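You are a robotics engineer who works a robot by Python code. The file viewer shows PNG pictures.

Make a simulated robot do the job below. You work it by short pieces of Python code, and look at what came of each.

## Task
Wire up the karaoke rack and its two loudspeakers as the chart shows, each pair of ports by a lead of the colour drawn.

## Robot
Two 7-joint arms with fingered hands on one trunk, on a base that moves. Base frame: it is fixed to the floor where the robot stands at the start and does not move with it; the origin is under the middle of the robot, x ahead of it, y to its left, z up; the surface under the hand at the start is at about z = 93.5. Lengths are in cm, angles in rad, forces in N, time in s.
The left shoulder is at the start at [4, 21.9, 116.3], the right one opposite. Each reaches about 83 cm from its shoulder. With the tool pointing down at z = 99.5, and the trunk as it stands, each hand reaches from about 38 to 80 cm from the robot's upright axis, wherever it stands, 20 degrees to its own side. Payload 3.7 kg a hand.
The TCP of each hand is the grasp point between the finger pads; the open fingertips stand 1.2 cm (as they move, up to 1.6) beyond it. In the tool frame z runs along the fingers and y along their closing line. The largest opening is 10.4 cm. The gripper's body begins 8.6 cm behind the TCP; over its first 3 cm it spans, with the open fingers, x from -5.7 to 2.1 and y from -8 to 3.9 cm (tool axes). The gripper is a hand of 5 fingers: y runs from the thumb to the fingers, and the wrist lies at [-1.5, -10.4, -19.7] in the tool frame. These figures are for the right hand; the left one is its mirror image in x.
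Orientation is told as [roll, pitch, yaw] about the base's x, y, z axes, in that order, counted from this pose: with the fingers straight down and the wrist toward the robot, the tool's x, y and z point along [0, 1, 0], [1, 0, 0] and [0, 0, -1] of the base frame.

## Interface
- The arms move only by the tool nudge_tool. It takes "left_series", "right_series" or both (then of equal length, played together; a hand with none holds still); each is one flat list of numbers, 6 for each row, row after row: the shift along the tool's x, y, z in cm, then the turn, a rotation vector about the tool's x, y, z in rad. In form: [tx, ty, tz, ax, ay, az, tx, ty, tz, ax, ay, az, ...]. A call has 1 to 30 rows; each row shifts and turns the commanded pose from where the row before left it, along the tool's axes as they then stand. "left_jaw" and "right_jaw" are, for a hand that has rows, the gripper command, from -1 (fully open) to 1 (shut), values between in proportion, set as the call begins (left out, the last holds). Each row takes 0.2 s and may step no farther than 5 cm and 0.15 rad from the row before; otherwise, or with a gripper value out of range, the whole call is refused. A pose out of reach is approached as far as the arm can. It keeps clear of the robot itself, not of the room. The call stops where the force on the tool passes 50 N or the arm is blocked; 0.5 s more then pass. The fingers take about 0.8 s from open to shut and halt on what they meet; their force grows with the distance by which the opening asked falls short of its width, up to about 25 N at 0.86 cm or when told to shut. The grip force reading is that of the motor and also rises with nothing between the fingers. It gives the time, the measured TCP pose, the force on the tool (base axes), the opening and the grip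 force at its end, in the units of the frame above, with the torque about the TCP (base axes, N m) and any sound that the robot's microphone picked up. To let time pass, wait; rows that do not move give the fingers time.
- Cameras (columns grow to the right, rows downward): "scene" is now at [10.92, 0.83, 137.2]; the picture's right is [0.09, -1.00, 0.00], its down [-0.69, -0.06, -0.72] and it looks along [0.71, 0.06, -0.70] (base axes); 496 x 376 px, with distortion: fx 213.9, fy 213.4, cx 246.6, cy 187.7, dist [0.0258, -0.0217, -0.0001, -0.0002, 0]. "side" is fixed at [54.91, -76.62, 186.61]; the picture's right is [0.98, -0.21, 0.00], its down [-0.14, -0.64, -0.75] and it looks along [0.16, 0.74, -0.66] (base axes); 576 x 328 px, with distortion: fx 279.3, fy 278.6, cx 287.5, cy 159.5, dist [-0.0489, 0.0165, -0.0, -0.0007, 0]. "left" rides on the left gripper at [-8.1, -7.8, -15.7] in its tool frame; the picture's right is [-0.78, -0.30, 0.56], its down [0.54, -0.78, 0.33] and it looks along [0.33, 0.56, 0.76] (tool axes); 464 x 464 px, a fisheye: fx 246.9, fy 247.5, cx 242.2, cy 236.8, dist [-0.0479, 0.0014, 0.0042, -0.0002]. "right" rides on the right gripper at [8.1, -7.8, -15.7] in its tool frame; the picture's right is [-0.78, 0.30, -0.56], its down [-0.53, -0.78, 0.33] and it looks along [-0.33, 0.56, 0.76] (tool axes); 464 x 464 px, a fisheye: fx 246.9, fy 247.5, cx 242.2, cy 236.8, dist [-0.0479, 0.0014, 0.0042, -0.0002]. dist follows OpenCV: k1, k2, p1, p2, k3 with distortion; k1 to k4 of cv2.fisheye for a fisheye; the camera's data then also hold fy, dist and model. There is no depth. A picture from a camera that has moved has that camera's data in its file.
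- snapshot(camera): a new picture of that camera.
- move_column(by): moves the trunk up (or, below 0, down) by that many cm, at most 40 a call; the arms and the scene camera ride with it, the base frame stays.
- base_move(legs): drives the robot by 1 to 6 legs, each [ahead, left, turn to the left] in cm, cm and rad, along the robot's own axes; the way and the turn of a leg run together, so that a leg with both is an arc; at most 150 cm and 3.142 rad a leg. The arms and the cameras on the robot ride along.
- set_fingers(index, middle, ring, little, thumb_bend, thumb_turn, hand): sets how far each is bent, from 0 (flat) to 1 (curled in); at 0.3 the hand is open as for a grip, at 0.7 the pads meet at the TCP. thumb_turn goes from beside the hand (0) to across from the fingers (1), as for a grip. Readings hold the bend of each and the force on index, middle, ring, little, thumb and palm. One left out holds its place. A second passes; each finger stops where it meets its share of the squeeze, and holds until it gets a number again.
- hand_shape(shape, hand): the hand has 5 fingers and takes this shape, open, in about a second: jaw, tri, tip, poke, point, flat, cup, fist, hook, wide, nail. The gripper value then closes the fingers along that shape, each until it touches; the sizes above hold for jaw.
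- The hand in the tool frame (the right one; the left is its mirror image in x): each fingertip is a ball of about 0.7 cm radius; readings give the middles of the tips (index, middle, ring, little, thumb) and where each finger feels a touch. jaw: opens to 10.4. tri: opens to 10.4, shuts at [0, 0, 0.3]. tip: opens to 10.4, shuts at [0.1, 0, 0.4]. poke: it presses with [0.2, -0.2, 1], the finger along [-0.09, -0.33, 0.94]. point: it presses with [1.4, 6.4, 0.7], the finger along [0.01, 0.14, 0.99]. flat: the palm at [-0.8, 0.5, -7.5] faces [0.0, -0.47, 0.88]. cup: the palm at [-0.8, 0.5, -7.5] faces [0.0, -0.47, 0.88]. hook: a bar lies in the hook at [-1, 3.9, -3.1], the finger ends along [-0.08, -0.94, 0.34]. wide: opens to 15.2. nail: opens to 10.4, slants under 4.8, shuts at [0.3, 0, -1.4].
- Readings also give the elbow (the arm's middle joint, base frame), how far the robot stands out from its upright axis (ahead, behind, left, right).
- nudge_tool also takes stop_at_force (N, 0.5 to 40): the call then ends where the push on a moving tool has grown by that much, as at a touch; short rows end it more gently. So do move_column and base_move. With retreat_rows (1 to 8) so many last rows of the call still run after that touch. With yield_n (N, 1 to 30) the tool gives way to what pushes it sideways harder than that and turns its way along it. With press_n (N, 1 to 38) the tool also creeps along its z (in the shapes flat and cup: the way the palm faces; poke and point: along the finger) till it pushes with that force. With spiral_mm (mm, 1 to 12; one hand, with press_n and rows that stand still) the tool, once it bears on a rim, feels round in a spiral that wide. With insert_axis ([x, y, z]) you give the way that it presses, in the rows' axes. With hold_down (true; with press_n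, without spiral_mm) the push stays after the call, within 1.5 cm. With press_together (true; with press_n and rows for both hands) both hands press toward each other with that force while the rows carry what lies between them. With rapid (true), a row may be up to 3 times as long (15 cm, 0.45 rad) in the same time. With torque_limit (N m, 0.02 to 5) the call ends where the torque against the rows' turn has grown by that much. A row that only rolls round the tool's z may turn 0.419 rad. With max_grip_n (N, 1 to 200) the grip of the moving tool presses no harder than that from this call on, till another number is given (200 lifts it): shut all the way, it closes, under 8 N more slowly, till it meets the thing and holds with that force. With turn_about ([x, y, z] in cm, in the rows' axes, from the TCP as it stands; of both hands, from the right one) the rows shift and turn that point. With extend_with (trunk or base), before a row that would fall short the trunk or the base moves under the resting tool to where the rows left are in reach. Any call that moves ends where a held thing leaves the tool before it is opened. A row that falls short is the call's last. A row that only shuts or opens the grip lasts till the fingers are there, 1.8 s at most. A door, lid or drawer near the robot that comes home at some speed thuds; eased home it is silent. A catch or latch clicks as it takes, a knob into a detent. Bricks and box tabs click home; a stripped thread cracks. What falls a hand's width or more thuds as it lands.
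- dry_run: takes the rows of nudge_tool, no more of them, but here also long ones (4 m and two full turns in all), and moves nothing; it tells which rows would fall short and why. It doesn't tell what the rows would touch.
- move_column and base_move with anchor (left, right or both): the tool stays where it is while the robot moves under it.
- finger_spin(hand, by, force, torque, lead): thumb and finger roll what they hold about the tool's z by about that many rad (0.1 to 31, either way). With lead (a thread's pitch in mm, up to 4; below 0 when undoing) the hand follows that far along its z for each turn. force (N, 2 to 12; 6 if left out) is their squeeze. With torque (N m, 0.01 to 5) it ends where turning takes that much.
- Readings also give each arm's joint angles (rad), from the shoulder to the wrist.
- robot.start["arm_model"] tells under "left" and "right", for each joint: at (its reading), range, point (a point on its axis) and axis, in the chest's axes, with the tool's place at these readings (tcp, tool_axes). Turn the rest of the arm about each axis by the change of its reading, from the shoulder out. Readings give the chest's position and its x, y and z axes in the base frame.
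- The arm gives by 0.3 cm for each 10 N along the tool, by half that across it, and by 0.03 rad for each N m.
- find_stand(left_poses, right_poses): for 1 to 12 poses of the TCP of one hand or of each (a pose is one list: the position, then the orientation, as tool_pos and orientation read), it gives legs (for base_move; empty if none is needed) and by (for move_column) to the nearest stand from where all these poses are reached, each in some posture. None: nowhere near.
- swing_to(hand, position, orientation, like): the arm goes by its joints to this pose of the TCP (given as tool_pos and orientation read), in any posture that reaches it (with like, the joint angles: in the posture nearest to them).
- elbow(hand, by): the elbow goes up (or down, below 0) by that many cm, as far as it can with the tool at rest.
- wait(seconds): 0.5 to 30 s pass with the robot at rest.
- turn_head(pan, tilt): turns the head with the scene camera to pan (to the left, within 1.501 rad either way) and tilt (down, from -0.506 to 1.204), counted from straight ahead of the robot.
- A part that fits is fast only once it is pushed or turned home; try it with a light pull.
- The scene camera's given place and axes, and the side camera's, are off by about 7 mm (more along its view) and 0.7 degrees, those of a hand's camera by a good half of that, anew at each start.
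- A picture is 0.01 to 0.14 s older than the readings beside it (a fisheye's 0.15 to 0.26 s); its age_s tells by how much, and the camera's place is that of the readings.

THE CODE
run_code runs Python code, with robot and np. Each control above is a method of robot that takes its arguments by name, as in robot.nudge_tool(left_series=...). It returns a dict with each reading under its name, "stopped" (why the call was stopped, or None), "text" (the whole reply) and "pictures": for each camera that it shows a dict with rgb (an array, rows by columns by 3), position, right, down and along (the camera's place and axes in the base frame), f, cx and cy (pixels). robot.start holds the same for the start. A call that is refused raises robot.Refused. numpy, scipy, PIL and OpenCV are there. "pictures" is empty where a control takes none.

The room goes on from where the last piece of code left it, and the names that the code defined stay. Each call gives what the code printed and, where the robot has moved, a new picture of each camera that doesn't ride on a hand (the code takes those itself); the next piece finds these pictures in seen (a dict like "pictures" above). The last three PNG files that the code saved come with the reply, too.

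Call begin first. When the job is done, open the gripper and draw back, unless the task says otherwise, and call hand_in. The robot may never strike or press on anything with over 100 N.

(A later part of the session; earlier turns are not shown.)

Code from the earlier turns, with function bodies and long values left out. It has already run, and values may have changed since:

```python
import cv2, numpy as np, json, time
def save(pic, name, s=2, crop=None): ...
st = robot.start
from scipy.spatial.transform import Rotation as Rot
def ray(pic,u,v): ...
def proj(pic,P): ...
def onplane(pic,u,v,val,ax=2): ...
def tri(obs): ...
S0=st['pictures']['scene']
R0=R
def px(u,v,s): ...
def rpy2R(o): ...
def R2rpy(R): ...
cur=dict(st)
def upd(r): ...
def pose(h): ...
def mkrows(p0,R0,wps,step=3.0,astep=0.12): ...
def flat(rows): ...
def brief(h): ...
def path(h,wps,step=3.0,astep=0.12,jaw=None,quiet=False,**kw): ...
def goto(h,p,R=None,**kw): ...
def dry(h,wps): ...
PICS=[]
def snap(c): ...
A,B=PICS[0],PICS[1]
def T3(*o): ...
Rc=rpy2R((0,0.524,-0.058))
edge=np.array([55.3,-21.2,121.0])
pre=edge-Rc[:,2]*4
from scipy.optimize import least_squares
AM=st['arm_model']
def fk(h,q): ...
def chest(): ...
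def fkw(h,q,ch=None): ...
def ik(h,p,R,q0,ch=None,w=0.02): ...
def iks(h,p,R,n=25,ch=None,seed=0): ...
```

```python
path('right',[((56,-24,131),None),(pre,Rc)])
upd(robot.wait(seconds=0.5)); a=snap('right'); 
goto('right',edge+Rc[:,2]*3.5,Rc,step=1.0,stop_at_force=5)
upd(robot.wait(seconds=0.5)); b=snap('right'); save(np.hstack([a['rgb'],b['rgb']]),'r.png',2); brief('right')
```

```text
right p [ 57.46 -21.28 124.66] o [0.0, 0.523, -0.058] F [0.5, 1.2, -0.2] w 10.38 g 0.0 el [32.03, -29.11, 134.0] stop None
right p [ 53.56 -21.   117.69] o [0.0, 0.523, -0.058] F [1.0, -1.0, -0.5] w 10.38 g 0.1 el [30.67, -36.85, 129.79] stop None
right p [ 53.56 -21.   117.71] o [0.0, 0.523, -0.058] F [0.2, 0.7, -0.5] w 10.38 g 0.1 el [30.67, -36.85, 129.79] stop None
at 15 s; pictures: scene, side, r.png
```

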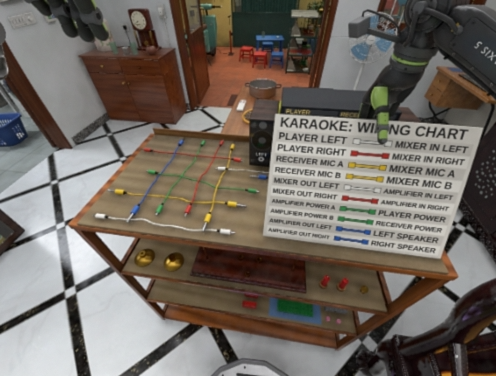

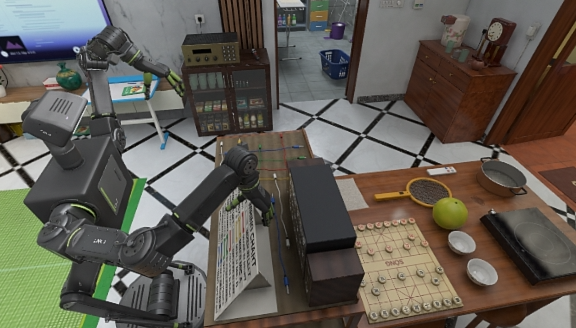

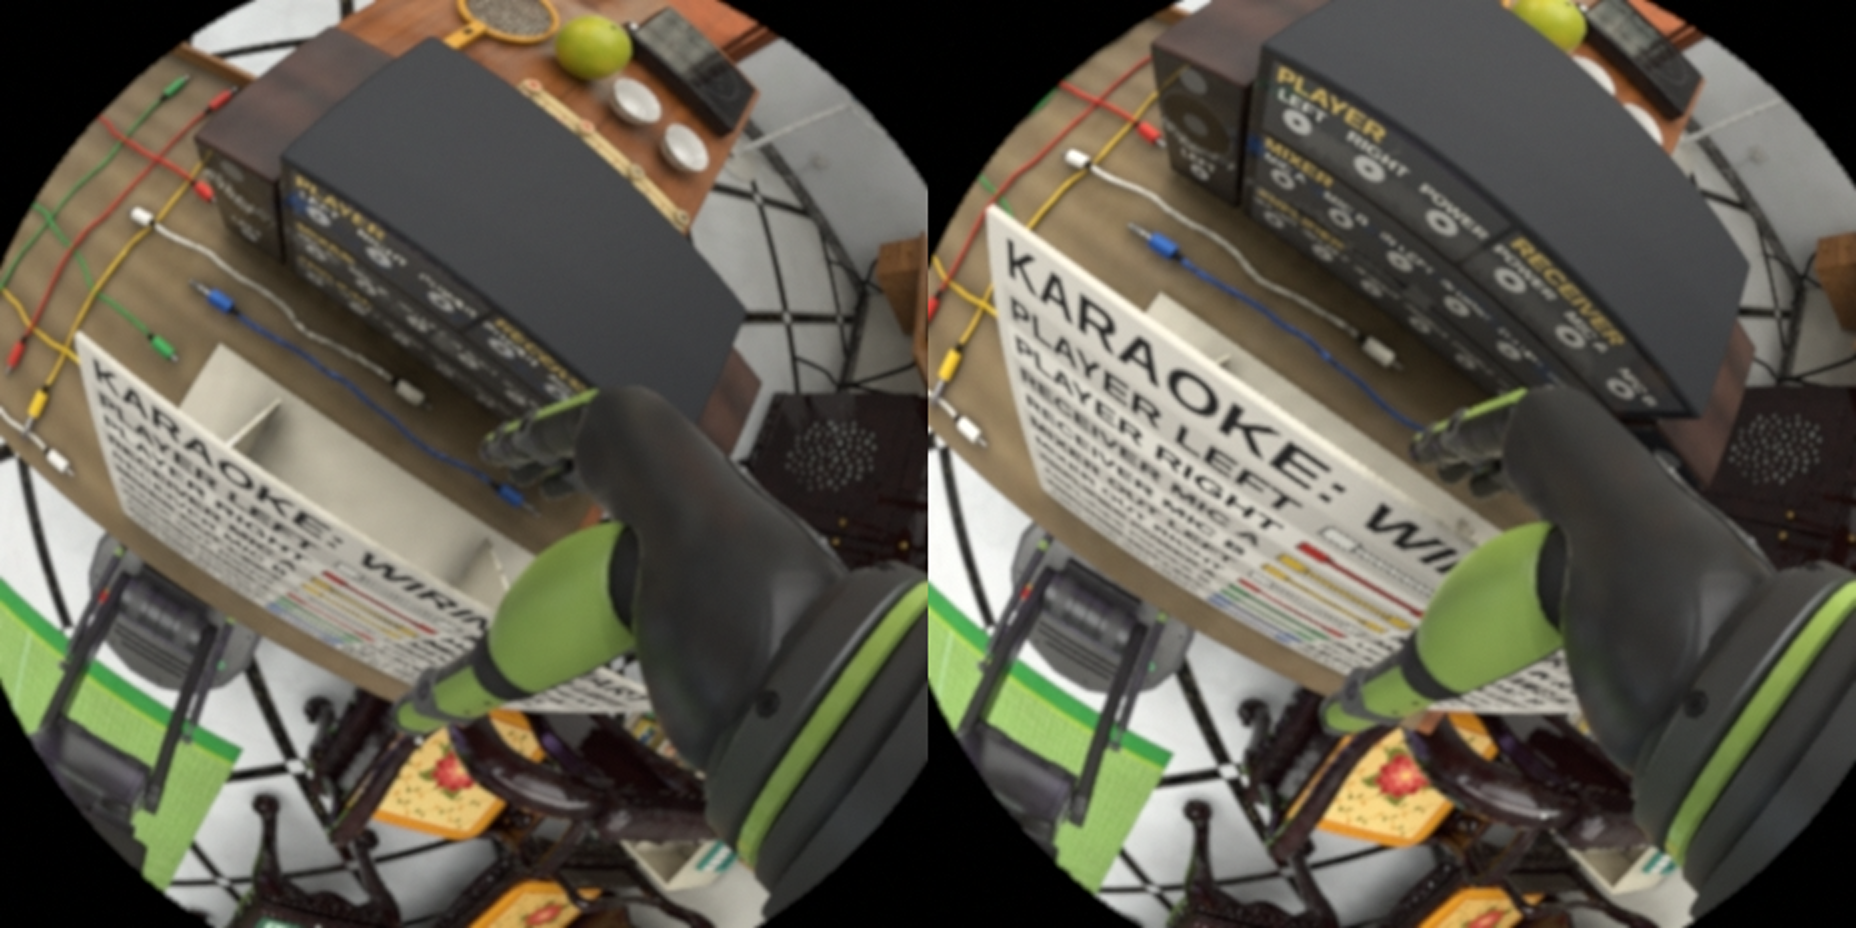

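```python
def still(h,n=3,jaw=None,quiet=False,**kw):
    a={h+'_series':[0.]*(6*n)}
    if jaw is not None: a[h+'_jaw']=float(jaw)
    r=upd(robot.nudge_tool(**a,**kw))
    if not quiet: brief(h)
    return r
def fing(h): print('  ff',cur[h+'_finger forces'],'tips',cur[h+'_fingertips'],'bend',cur[h+'_bend'],'T',cur[h+'_torque'])
still('right',4,jaw=0.5); fing('right')
r=still('right',8,jaw=1,max_grip_n=6); fing('right'); print(r['text'])
b=snap('right'); save(b,'r.png',2)
```

```text
right p [ 53.56 -20.99 117.71] o [0.0, 0.523, -0.058] F [-0.2, -0.6, 0.0] w 2.61 g 0.1 el [30.67, -36.85, 129.79] stop None
  ff [0.1, 0.0, 0.0, 0.0, 0.1, 0.0] tips [[0.65, 1.96, 0.34], [-1.06, 1.98, 0.35], [-2.73, 2.11, 0.0], [-4.26, 2.26, -1.22], [-0.1, -2.1, 0.36]] bend [0.6, 0.6, 0.6, 0.6, 0.6, 1.0] T [0.01, 0.0, -0.03]
right p [ 53.57 -20.92 117.76] o [0.003, 0.524, -0.056] F [-0.7, 0.1, 0.0] w 0.21 g 6.7 el [30.64, -36.63, 129.67] stop None
  ff [2.7, 0.1, 1.3, 1.0, 4.2, 0.1] tips [[0.59, 0.7, 0.39], [-1.15, 0.9, 0.34], [-2.85, 0.72, 0.03], [-4.28, 0.74, -1.15], [0.03, -0.71, 0.32]] bend [0.7, 0.7, 0.7, 0.71, 0.7, 1.0] T [0.04, 0.01, 0.03]
time_s: 20.9
left_tool_pos: [30.49, 19.28, 139.03]
left_orientation: [-0.002, 0.0, 0.001]
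left_wrist_force: [-0.6, 0.1, 0.1]
left_mean force: [-0.03, -0.04, 0.0]
left_torque: [0.01, 0.02, 0.01]
left_gripper_width: 10.35
left_finger_force: 0.1
left_shape: jaw
left_bend: [0.3, 0.3, 0.3, 0.3, 0.3, 0.97]
left_finger forces: [0.0, 0.0, 0.0, 0.0, 0.1, 0.0]
left_fingertips: [[-0.52, 5.8, 0.33], [1.09, 5.87, 0.42], [2.78, 5.99, 0.0], [4.27, 5.73, -1.95], [0.08, -5.81, 0.16]]
left_joint angles: [0.082, 2.417, 0.918, 1.822, 2.271, -1.529, 0.838]
left_elbow: [3.46, 41.55, 146.28]
right_tool_pos: [53.57, -20.92, 117.76]
right_orientation: [0.003, 0.524, -0.056]
right_wrist_force: [-0.7, 0.1, 0.0]
right_mean force: [0.28, -0.14, 0.0]
right_torque: [0.04, 0.01, 0.03]
right_gripper_width: 0.21
right_finger_force: 6.7
right_shape: jaw
right_bend: [0.7, 0.7, 0.7, 0.71, 0.7, 1.0]
right_finger forces: [2.7, 0.1, 1.3, 1.0, 4.2, 0.1]
right_fingertips: [[0.59, 0.7, 0.39], [-1.15, 0.9, 0.34], [-2.85, 0.72, 0.03], [-4.28, 0.74, -1.15], [0.03, -0.71, 0.32]]
right_touch: [[0.61, 0.27, 0.4], -, [-2.88, 0.18, -0.03], [-4.3, 0.13, -1.24], [-0.06, -0.03, 0.3]]
right_joint angles: [1.868, 0.555, -1.447, 1.145, -1.527, 1.827, -2.482]
right_elbow: [30.64, -36.63, 129.67]
right joints allow a turn about the tool's z of: [1.222, -0.524]
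trunk travel left (down, up): [-45.0, 2.1]
robot x, y, heading: [-0.29, -0.21, 0.001]
stands out: [61.6, 30.6, 49.5, 43.9]
chest position: [0.11, 0.03, 121.22]
chest axes: [[1.0, 0.0, -0.002], [0.0, 1.0, 0.0001], [0.002, -0.0001, 1.0]]
head pan, tilt: [0.087, 0.77]
at 21 s; pictures: scene, side, r.png
```

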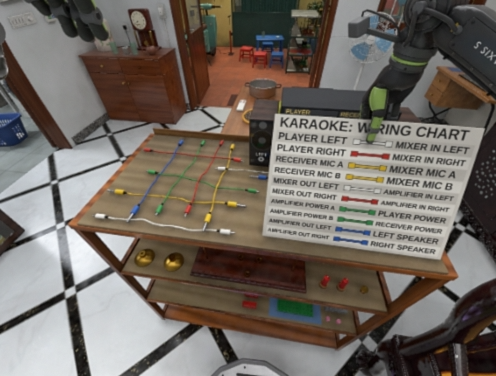

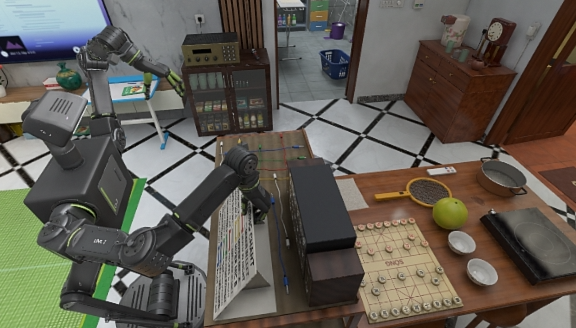

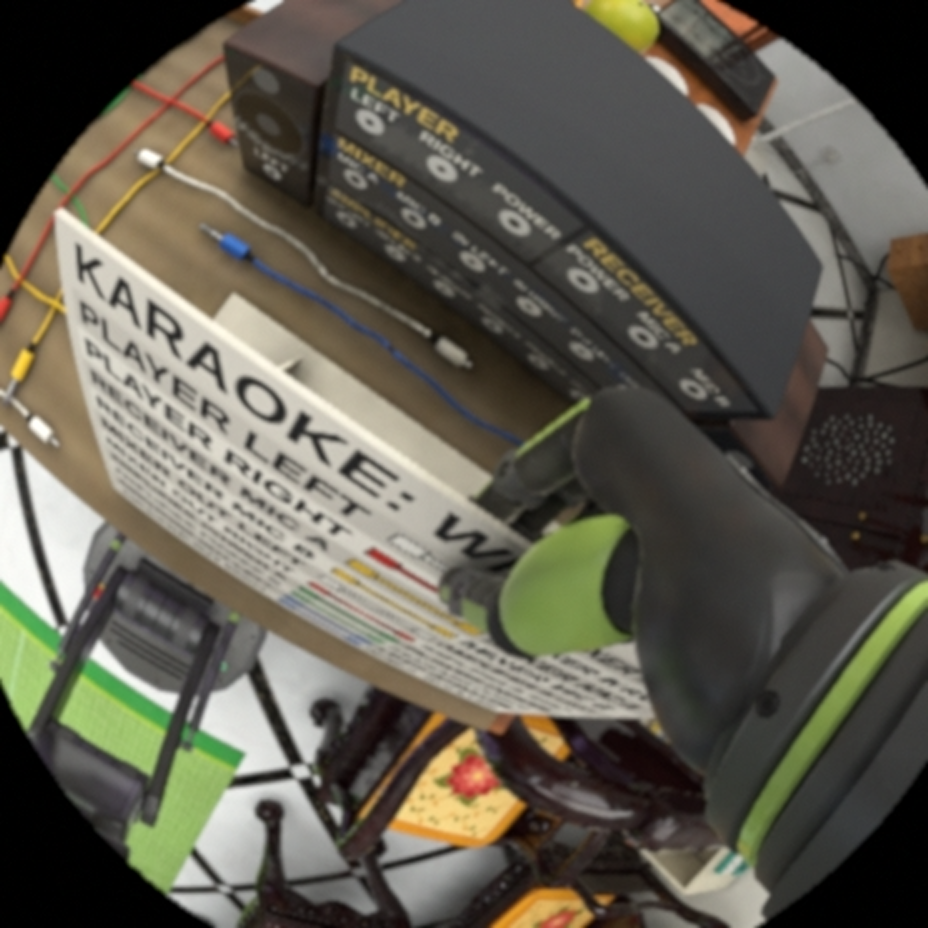

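```python
CH_grip=pose('right')
still('right',4,jaw=1,max_grip_n=20); fing('right')
b0=snap('scene')
p,R=pose('right')
r=goto('right',p+[0,0,1.0],R,step=0.1,stop_at_force=8); fing('right')
r=upd(robot.wait(seconds=1)); print(r['right_mean force'],r['right_torque'])
b=snap('right'); b1=snap('scene'); save(b,'r.png',2)
save(np.hstack([b0['rgb'][70:290,240:496],b1['rgb'][70:290,240:496]]),'s.png',3)
```

```text
right p [ 53.57 -20.91 117.78] o [0.006, 0.521, -0.055] F [0.1, -0.1, 0.7] w 0.1 g 19.8 el [30.64, -36.92, 129.51] stop None
  ff [11.2, 3.3, 2.0, 1.8, 17.5, 0.0] tips [[0.68, 0.73, 0.38], [-1.09, 0.74, 0.33], [-2.75, 0.64, -0.08], [-4.31, 0.55, -1.15], [0.11, -0.62, 0.2]] bend [0.7, 0.7, 0.7, 0.71, 0.71, 1.0] T [0.07, 0.01, 0.04]
right p [ 53.57 -20.97 118.69] o [0.002, 0.521, -0.058] F [-0.1, 0.2, -2.3] w 0.1 g 19.9 el [30.48, -36.75, 130.4] stop None
  ff [13.0, 3.2, 1.6, 0.1, 16.7, 0.0] tips [[0.88, 0.7, 0.43], [-1.09, 0.8, 0.16], [-2.79, 0.53, -0.09], [-4.31, 0.55, -1.15], [0.17, -0.51, 0.37]] bend [0.7, 0.71, 0.71, 0.71, 0.71, 1.0] T [-0.03, -0.01, -0.02]
[0.03, -0.21, -2.12] [0.02, -0.03, -0.02]
at 25 s; pictures: scene, side, r.png, s.png
```

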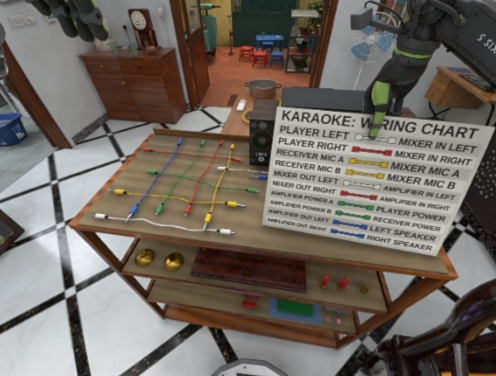

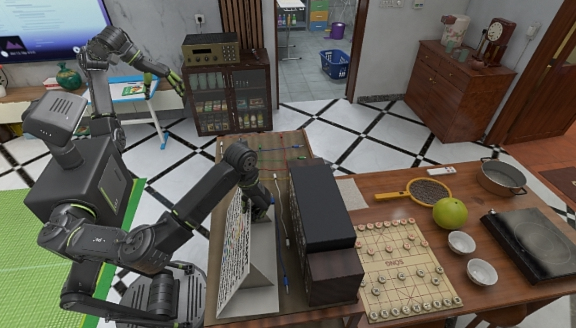

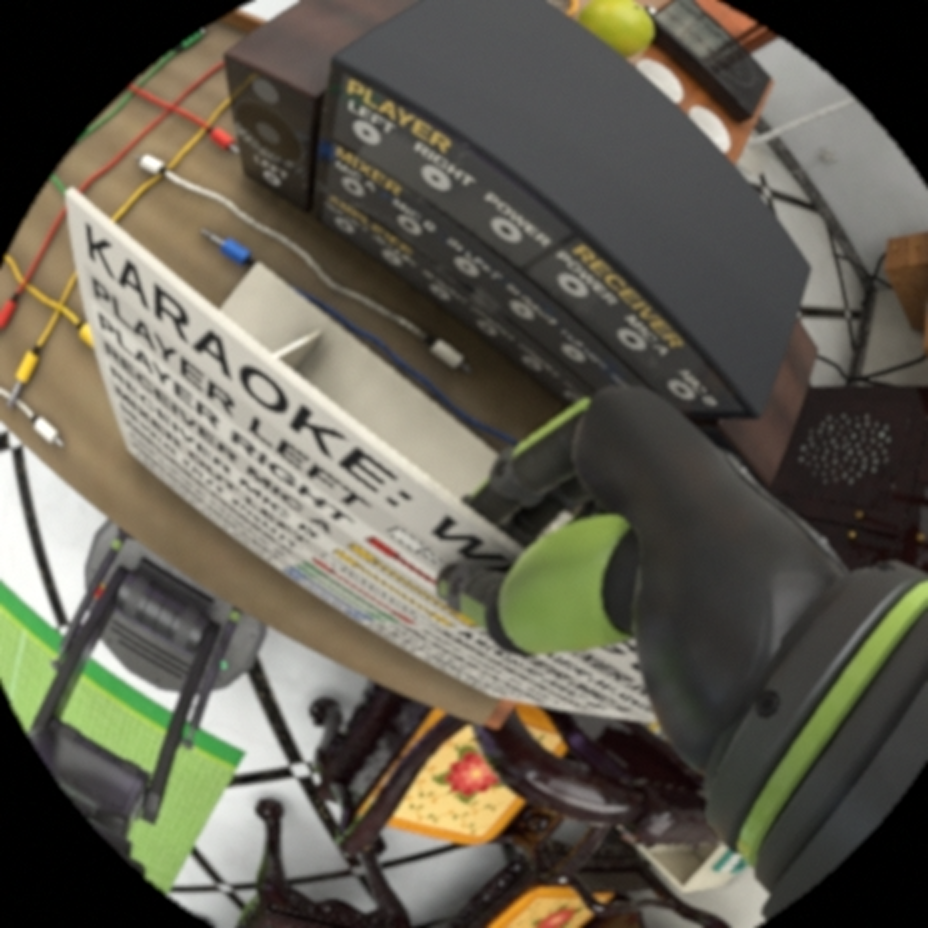

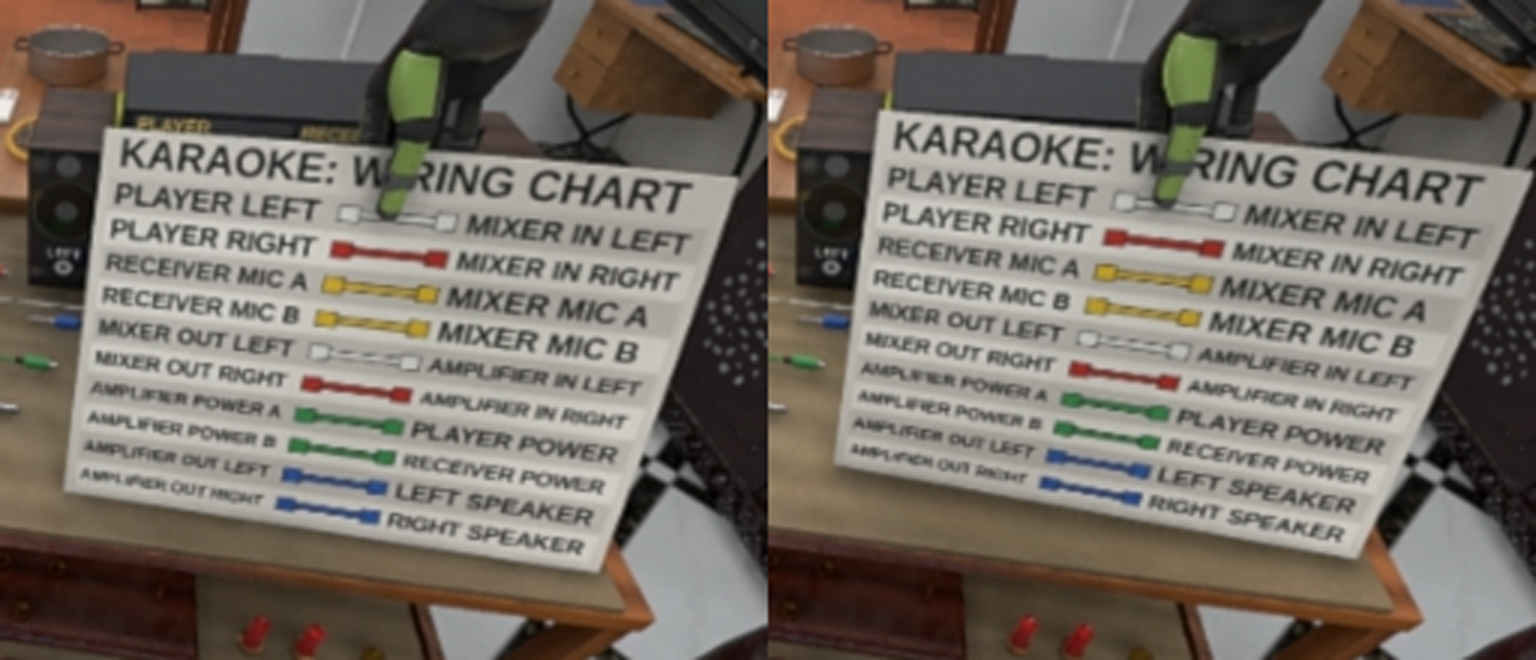

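```python
ims=[]
for pan,tilt in [(1.45,0.6),(0.7,0.6),(-0.7,0.6),(-1.45,0.6)]:
    upd(robot.turn_head(pan=pan,tilt=tilt)); ims.append(snap('scene'))
save(np.vstack([np.hstack([ims[0]['rgb'],ims[1]['rgb']]),np.hstack([ims[2]['rgb'],ims[3]['rgb']])]),'s.png',2)
upd(robot.turn_head(pan=0.0,tilt=0.77))
d=snap('side'); save(d,'side.png',3)
```

```text
at 34 s; pictures: scene, side, s.png, side.png
```

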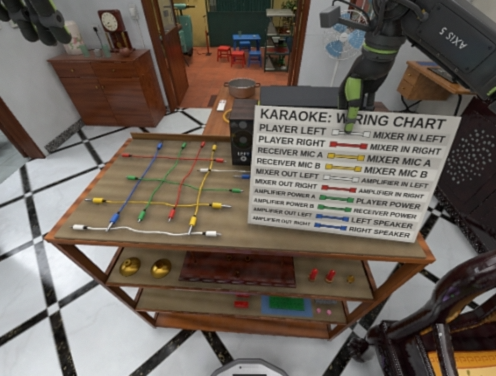

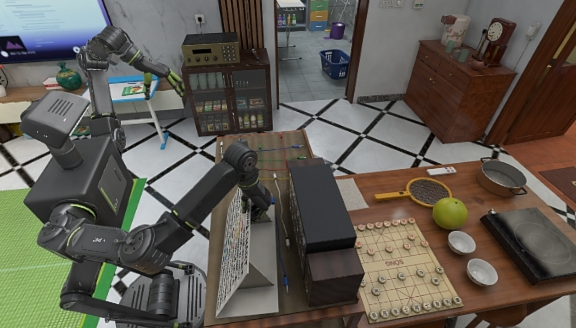

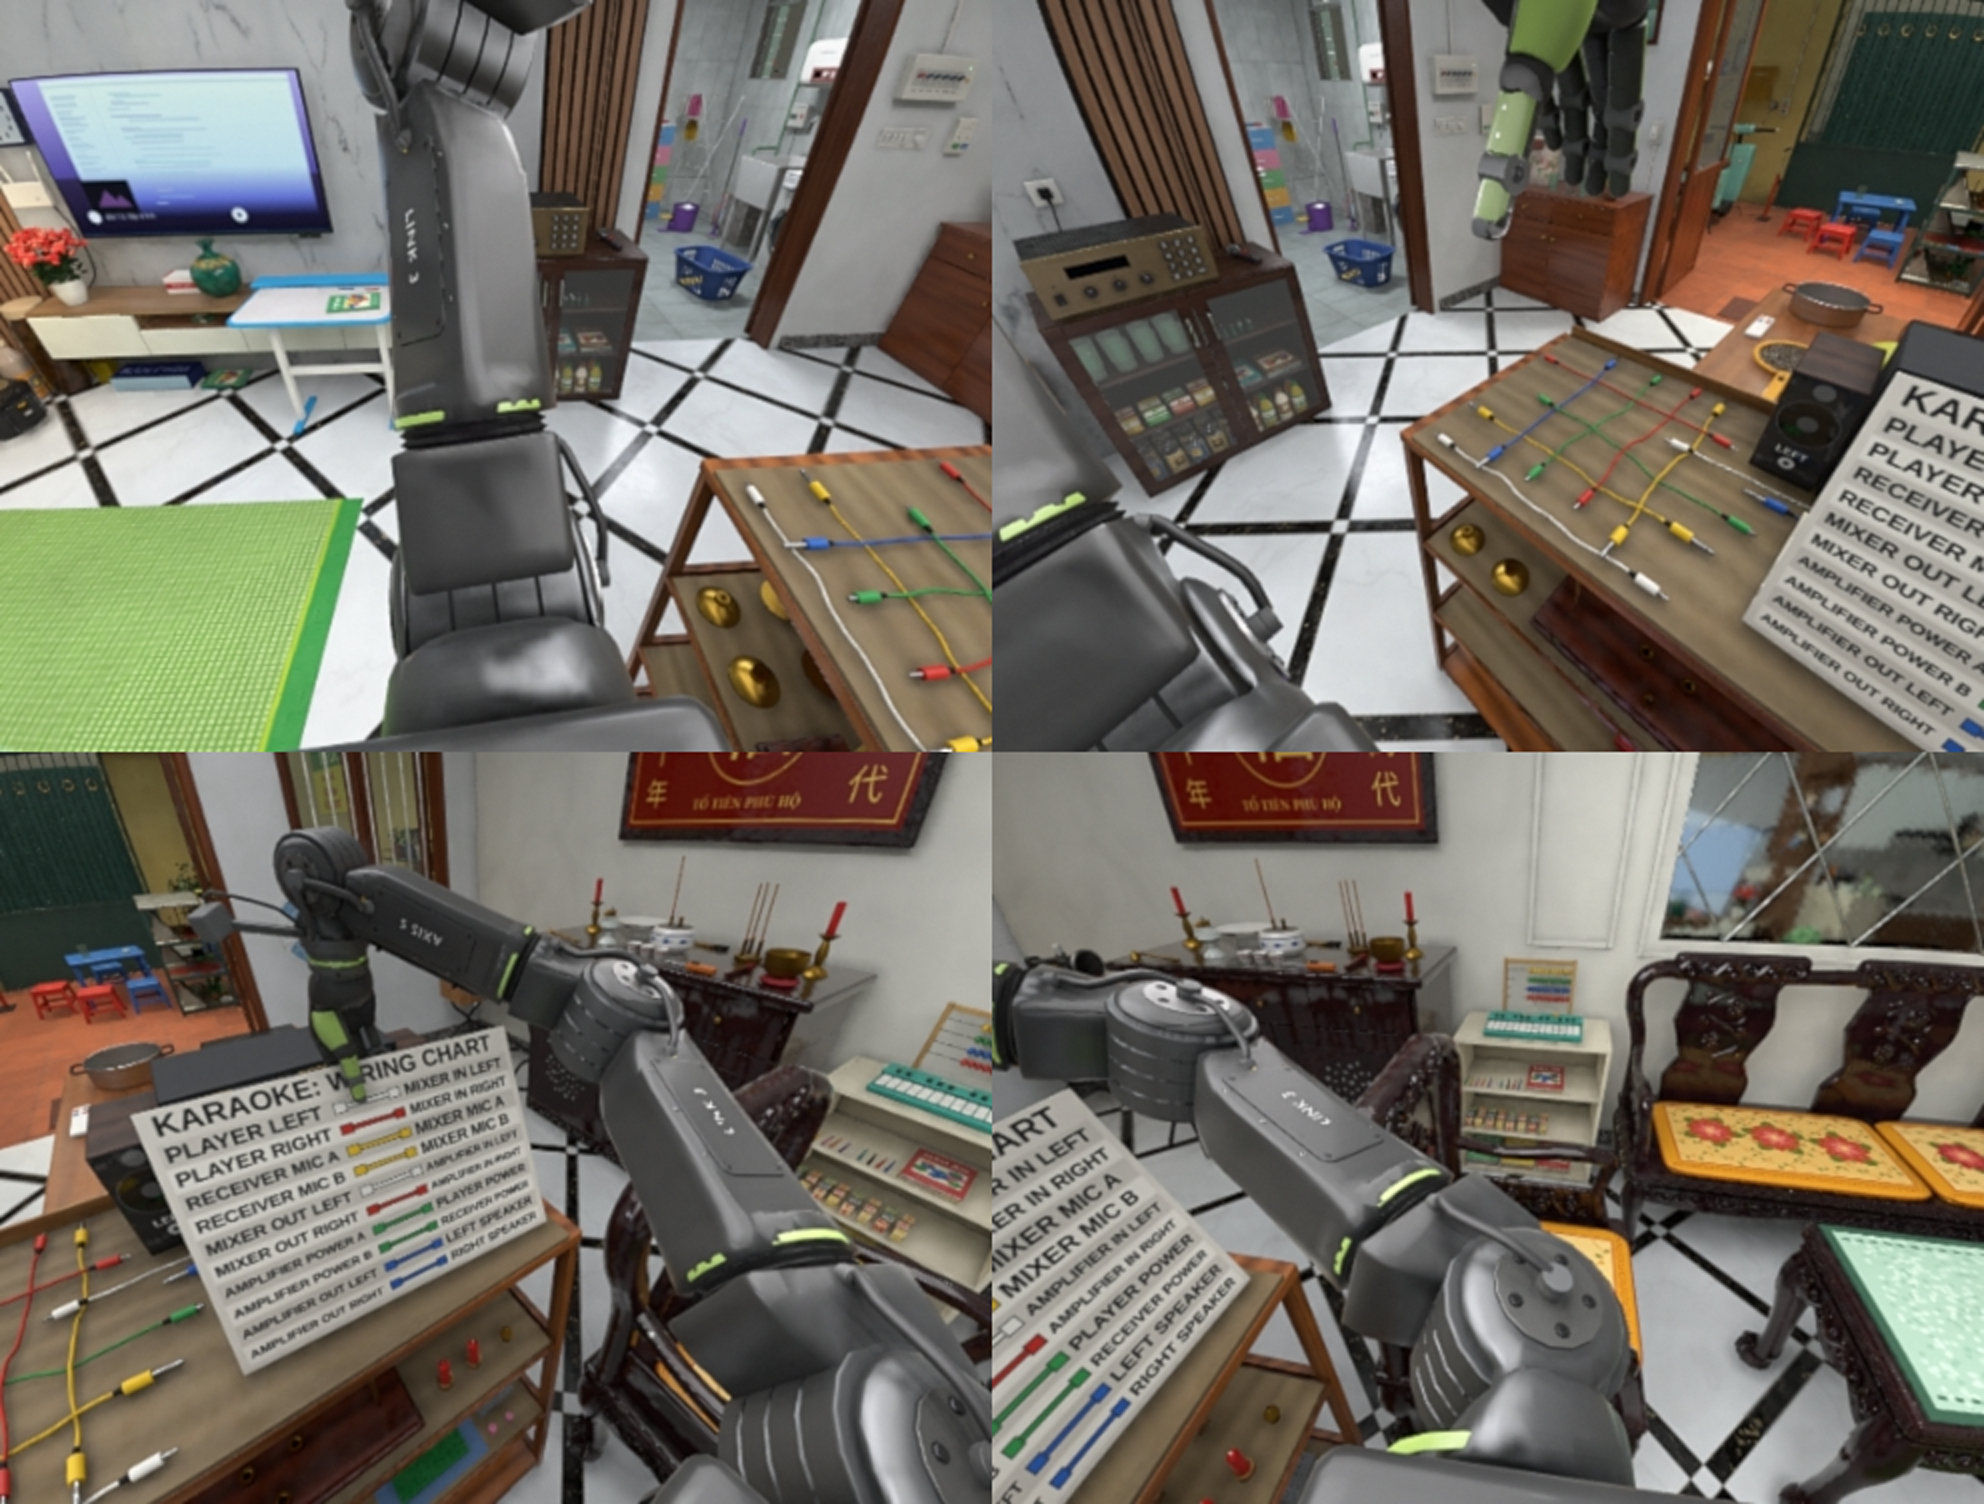

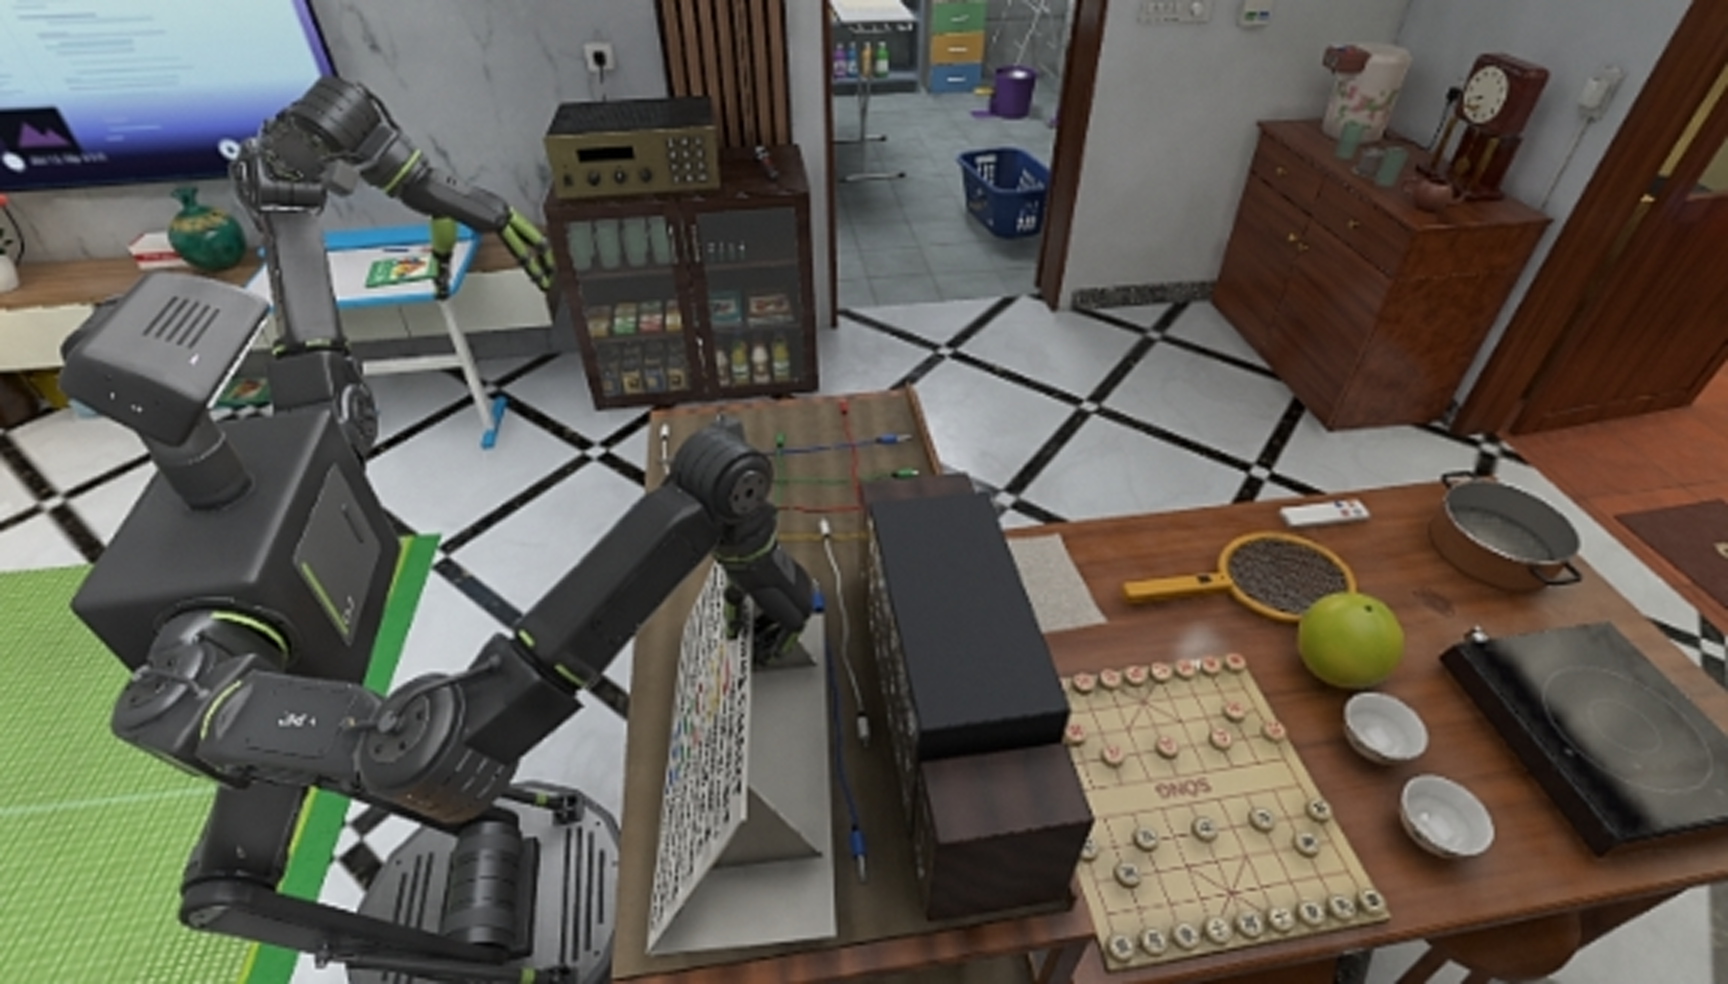

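```python
I=ims[3]
for n,u,v,z in [('ct corner top',1815,1228,45),('ct corner top',1815,1228,50),('ct near',1935,1408,45),('ct near',1935,1408,50),('ct foot',1750,1345,0),('ct foot2',1890,1465,0),('chair seat',1640,1300,45),('chair foot',1635,1450,0),('sofa foot',1620,1200,0)]:
    print(n,onplane(I,*px(u-992,v-752,2),z))
I=ims[2]
for n,u,v,z in [('chair back leg',592,1450,0),('table foot',540,1450,0)]:
    print(n,onplane(I,*px(u,v-752,2),z))
for u,v in [(0,575),(0,983),(200,983),(435,535),(265,983)]:
    print('side',u,v,onplane(d,*px(u,v,3),0))
def topview(pics,z,xr,yr,res=0.5):
    xs=np.arange(xr[1],xr[0],-res); ys=np.arange(yr[1],yr[0],-res)
    X,Y=np.meshgrid(xs,ys,indexing='ij'); P=np.stack([X,Y,np.full_like(X,z)],-1)
    out=[]
    for p in pics:
        uv=proj(p,P).astype(np.float32)
        c=((P-p['position'])@p['along'])/np.linalg.norm(P-p['position'],axis=-1)
        im=cv2.remap(p['rgb'],uv[...,0],uv[...,1],cv2.INTER_CUBIC); im[c<0.5]=0
        out.append(im)
    return out
l=snap('left'); save(l,'l.png',2)
```

```text
ct corner top [ -85.16 -111.78   45.  ]
ct corner top [ -80.68 -106.6    50.  ]
ct near [-85.96 -60.63  45.  ]
ct near [-81.44 -58.04  50.  ]
ct foot [-76.69 -99.16   0.  ]
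ct foot2 [-103.37  -66.76    0.  ]
chair seat [-28.15 -80.02  45.  ]
chair foot [-32.82 -63.28   0.  ]
sofa foot [ -42.49 -165.74    0.  ]
chair back leg [ 28.95 -58.95   0.  ]
table foot [ 38.39 -47.73   0.  ]
side 0 575 [-171.09  144.39    0.  ]
side 0 983 [-106.1    15.79    0.  ]
side 200 983 [-65.83   7.56  -0.  ]
side 435 535 [-40.03 135.26   0.  ]
side 265 983 [-52.67   4.98   0.  ]
at 34 s; pictures: l.png
```

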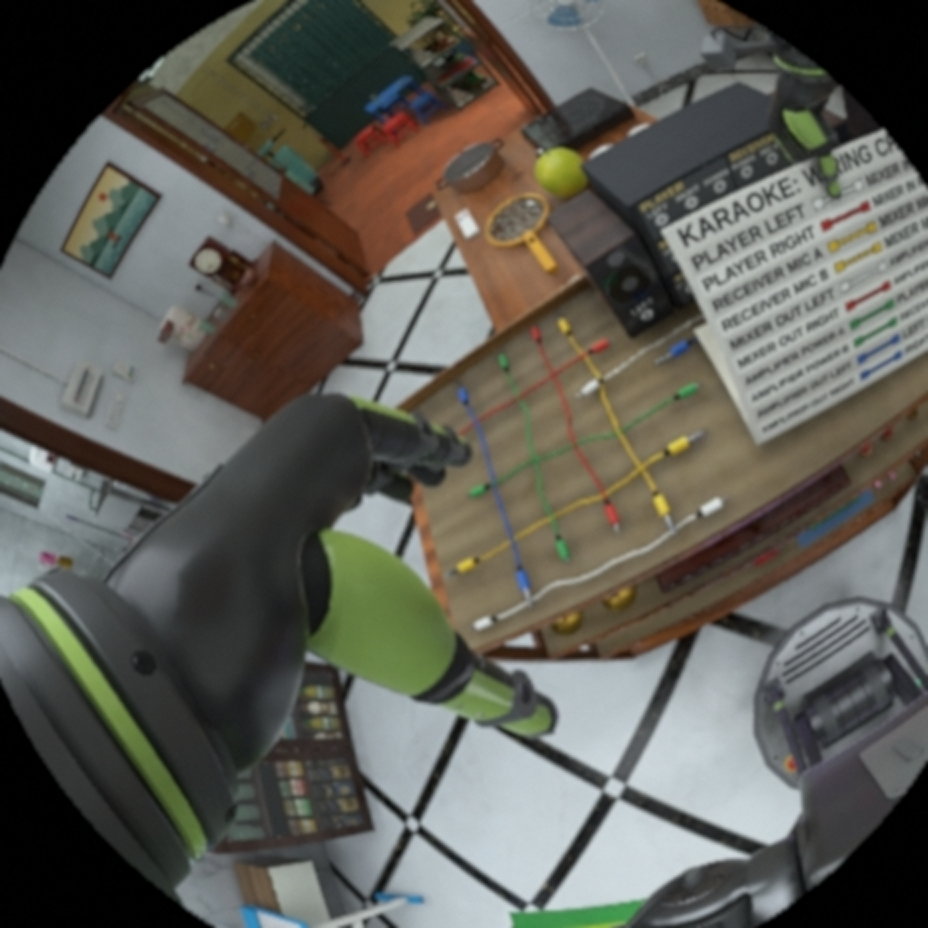

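```python
p,R=pose('right')
path('right',[(p+[-1,0,3],R),(p+[-3,0,7],R),(p+[-7,0,7],R)],step=0.6,max_grip_n=25,jaw=1); fing('right')
def base(legs,**kw):
    r=upd(robot.base_move(legs=legs,**kw)); print('base',cur['robot x, y, heading'],r['stopped'],cur['stands out']); return r
base([[-35,0,0]]); brief('right'); fing('right')
```

```text
right p [ 46.5  -21.02 125.87] o [0.002, 0.517, -0.057] F [-0.2, -0.1, -3.0] w 0.02 g 24.9 el [25.53, -38.95, 137.06] stop None
  ff [15.7, 3.6, 2.8, 0.0, 21.2, 0.0] tips [[0.72, 0.67, 0.33], [-1.16, 0.56, 0.18], [-2.66, 0.54, 0.03], [-4.22, 0.49, -1.25], [0.16, -0.43, 0.18]] bend [0.69, 0.71, 0.71, 0.71, 0.71, 1.0] T [0.02, -0.09, -0.01]
base [-34.81, 0.24, -0.001] None [54.6, 29.6, 49.9, 47.3]
right p [ 11.83 -21.1  125.91] o [0.0, 0.517, -0.057] F [0.1, 0.3, -3.8] w 0.02 g 25.5 el [-10.2, -40.38, 137.27] stop None
  ff [16.2, 3.5, 2.6, 0.1, 21.5, 0.0] tips [[0.72, 0.67, 0.33], [-1.14, 0.59, 0.2], [-2.66, 0.54, 0.03], [-4.22, 0.49, -1.25], [0.04, -0.69, 0.28]] bend [0.7, 0.71, 0.71, 0.71, 0.71, 1.0] T [0.0, 0.01, -0.01]
at 42 s; pictures: scene, side
```

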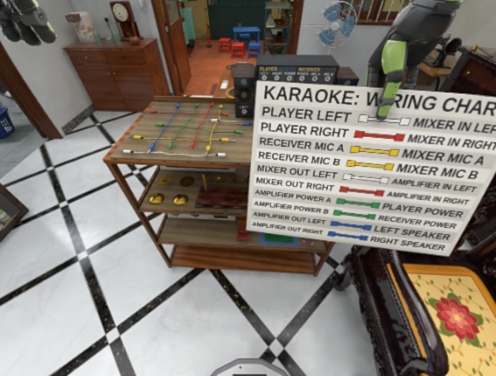

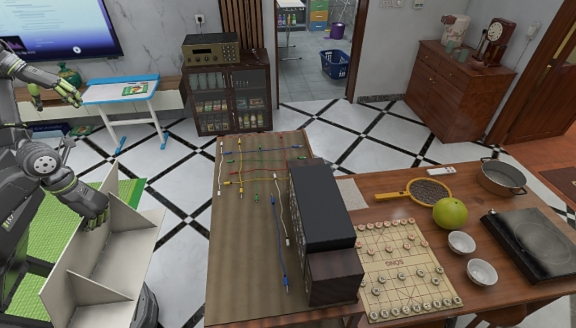

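```python
base([[0,0,-1.0]]); brief('right')
upd(robot.turn_head(pan=-1.2,tilt=0.8)); c1=snap('scene')
base([[0,0,-1.0]]); brief('right')
upd(robot.turn_head(pan=0.0,tilt=0.8)); c2=snap('scene')
l=snap('left'); rr=snap('right')
save(np.hstack([c1['rgb'],c2['rgb']]),'s.png',2); save(np.hstack([l['rgb'],rr['rgb']]),'l.png',2)
```

```text
base [-34.92, 0.11, -1.004] None [54.6, 30.1, 50.2, 46.3]
right p [-27.28 -50.52 125.88] o [0.0, 0.52, -1.061] F [-0.2, 0.2, -2.9] w 0.02 g 25.0 el [-55.3, -42.47, 136.73] stop None
base [-34.33, -0.14, -2.007] None [54.1, 31.1, 49.8, 45.5]
right p [-73.24 -32.89 125.81] o [0.001, 0.519, -2.067] F [0.5, -0.3, -2.8] w 0.02 g 25.8 el [-81.51, -6.89, 136.24] stop None
at 52 s; pictures: scene, side, s.png, l.png
```

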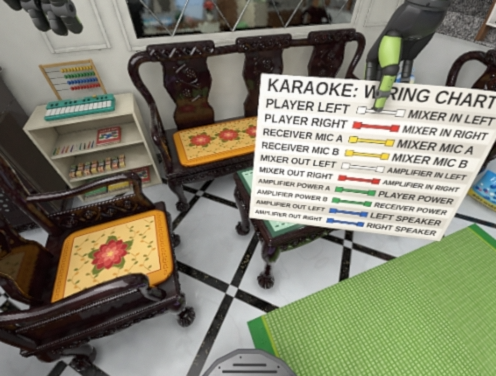

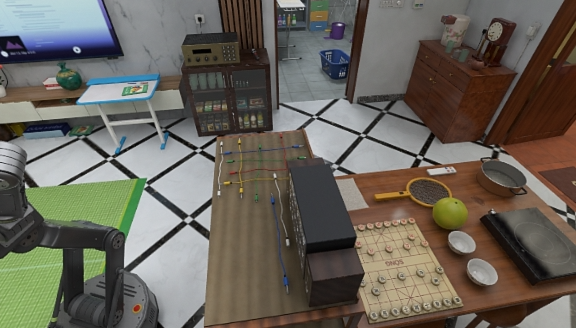

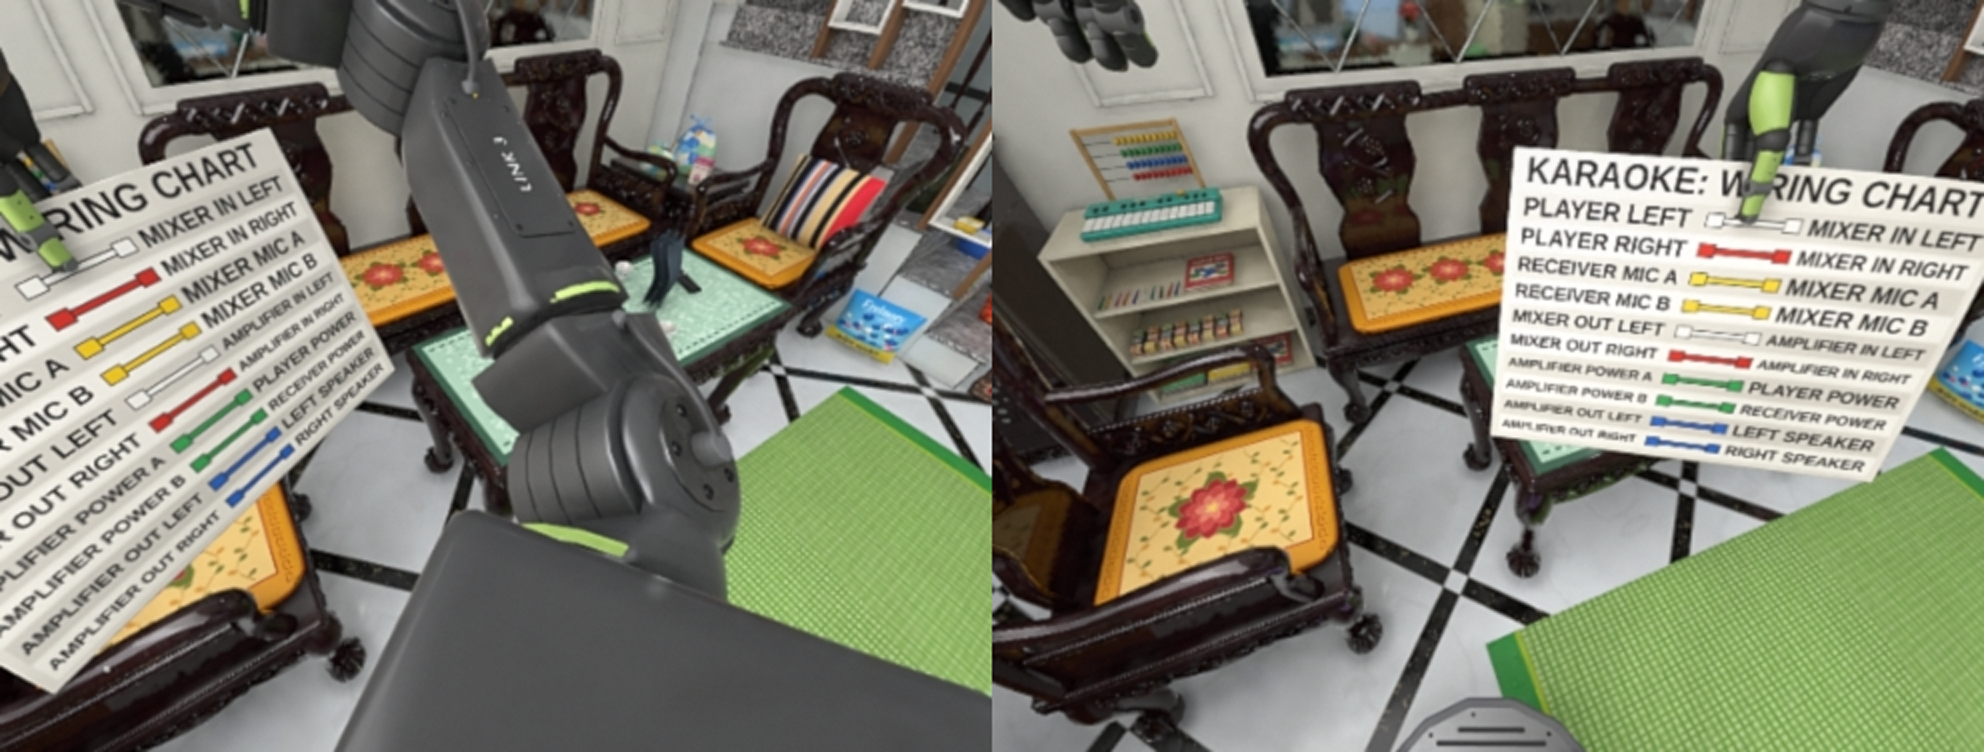

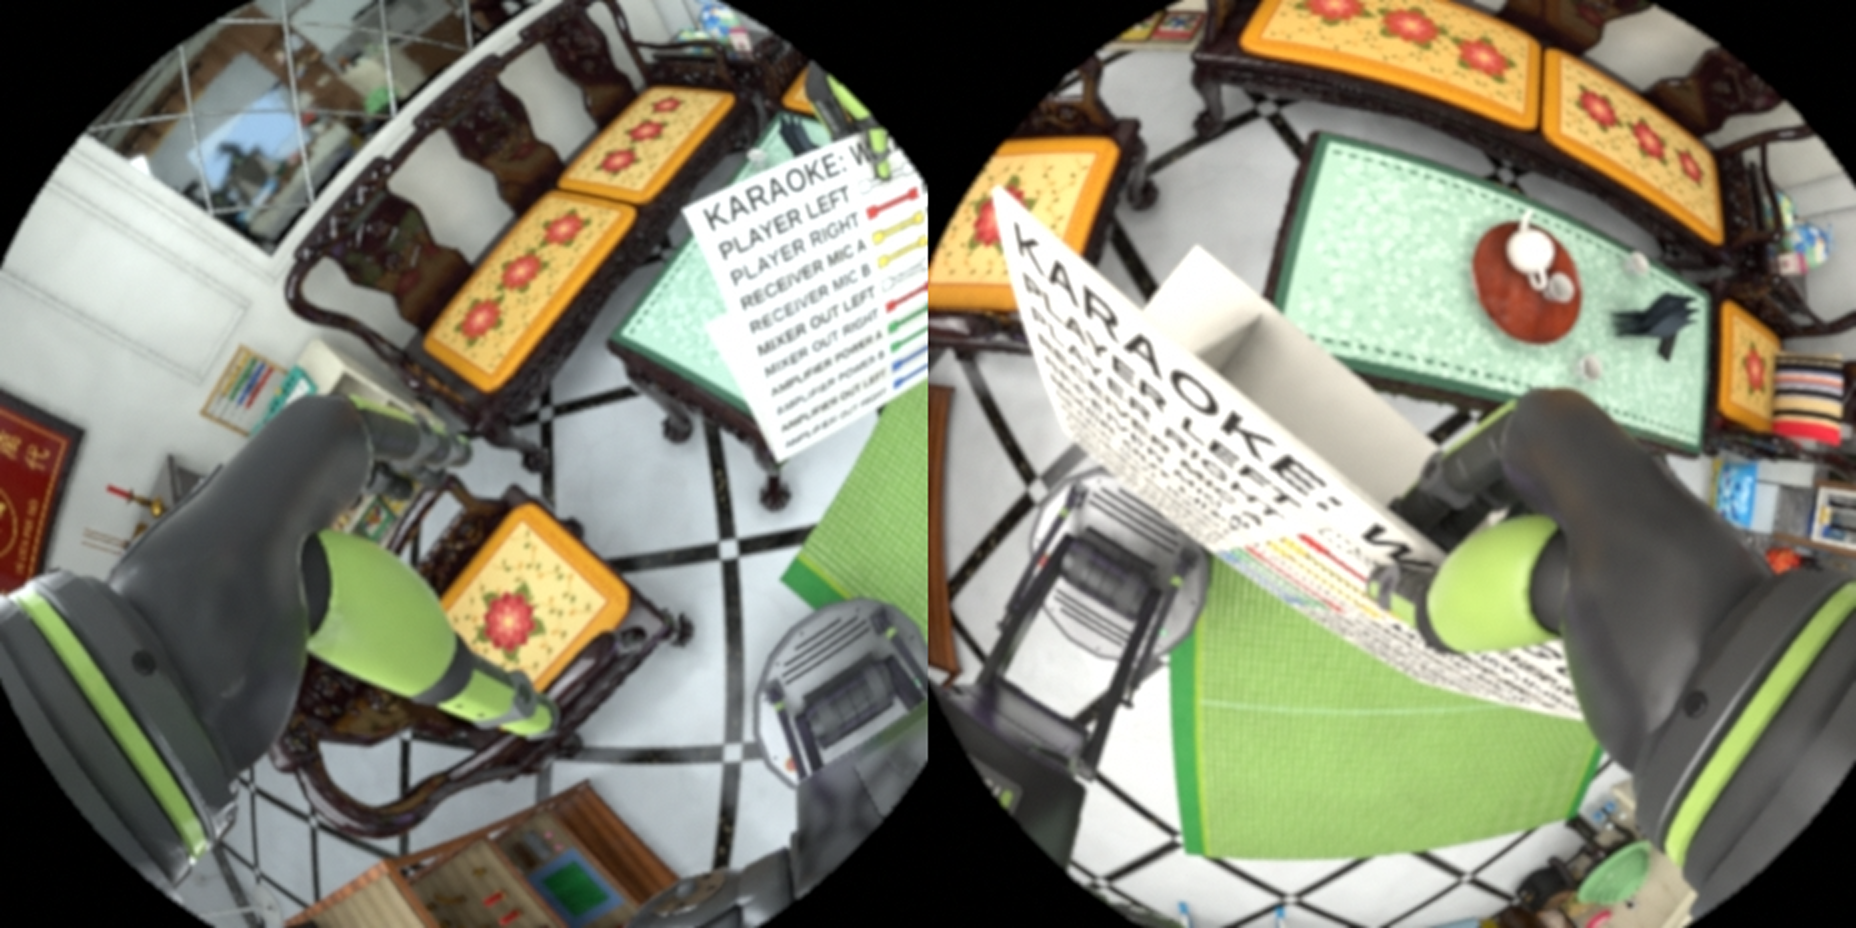

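```python
P,e=T3((c1,423,347,2),(l,622,343,2),(rr,1330-928,141,2),(ims[3],1830-992,1234-752,2)); print('far corner of green',P,e)
zt=P[2]
print('near corner',onplane(c2,*px(1538-992,470,2),zt))
for n,u,v in [('tray',1475,275),('tray2',1500,325),('trayc',1527,283),('cup',1590,367),('edge',1340,358),('edge2',1500,398),('fe',1450,172)]:
    print(n,onplane(rr,*px(u-928,v,2),zt))
print('foot',onplane(c2,*px(1522-992,565,2),3),'chair foot',onplane(c2,*px(1362-992,635,2),3))
tv=topview([rr,c2,l],zt,(-180,20),(-140,40),0.4)
save(np.hstack(tv),'s.png',1)
```

```text
far corner of green [-73.16 -93.19  61.47] [1.97, 2.01, 0.38, 0.1]
near corner [-70.43 -50.32  61.47]
tray [-105.05  -70.81   61.47]
tray2 [-111.23  -61.86   61.47]
trayc [-116.82  -72.19   61.47]
cup [-134.36  -57.79   61.47]
edge [-81.36 -50.61  61.47]
edge2 [-112.54  -47.66   61.47]
fe [-97.95 -92.82  61.47]
foot [-71.83 -51.94   3.  ] chair foot [-21.34 -54.1    3.  ]
at 52 s; pictures: s.png
```

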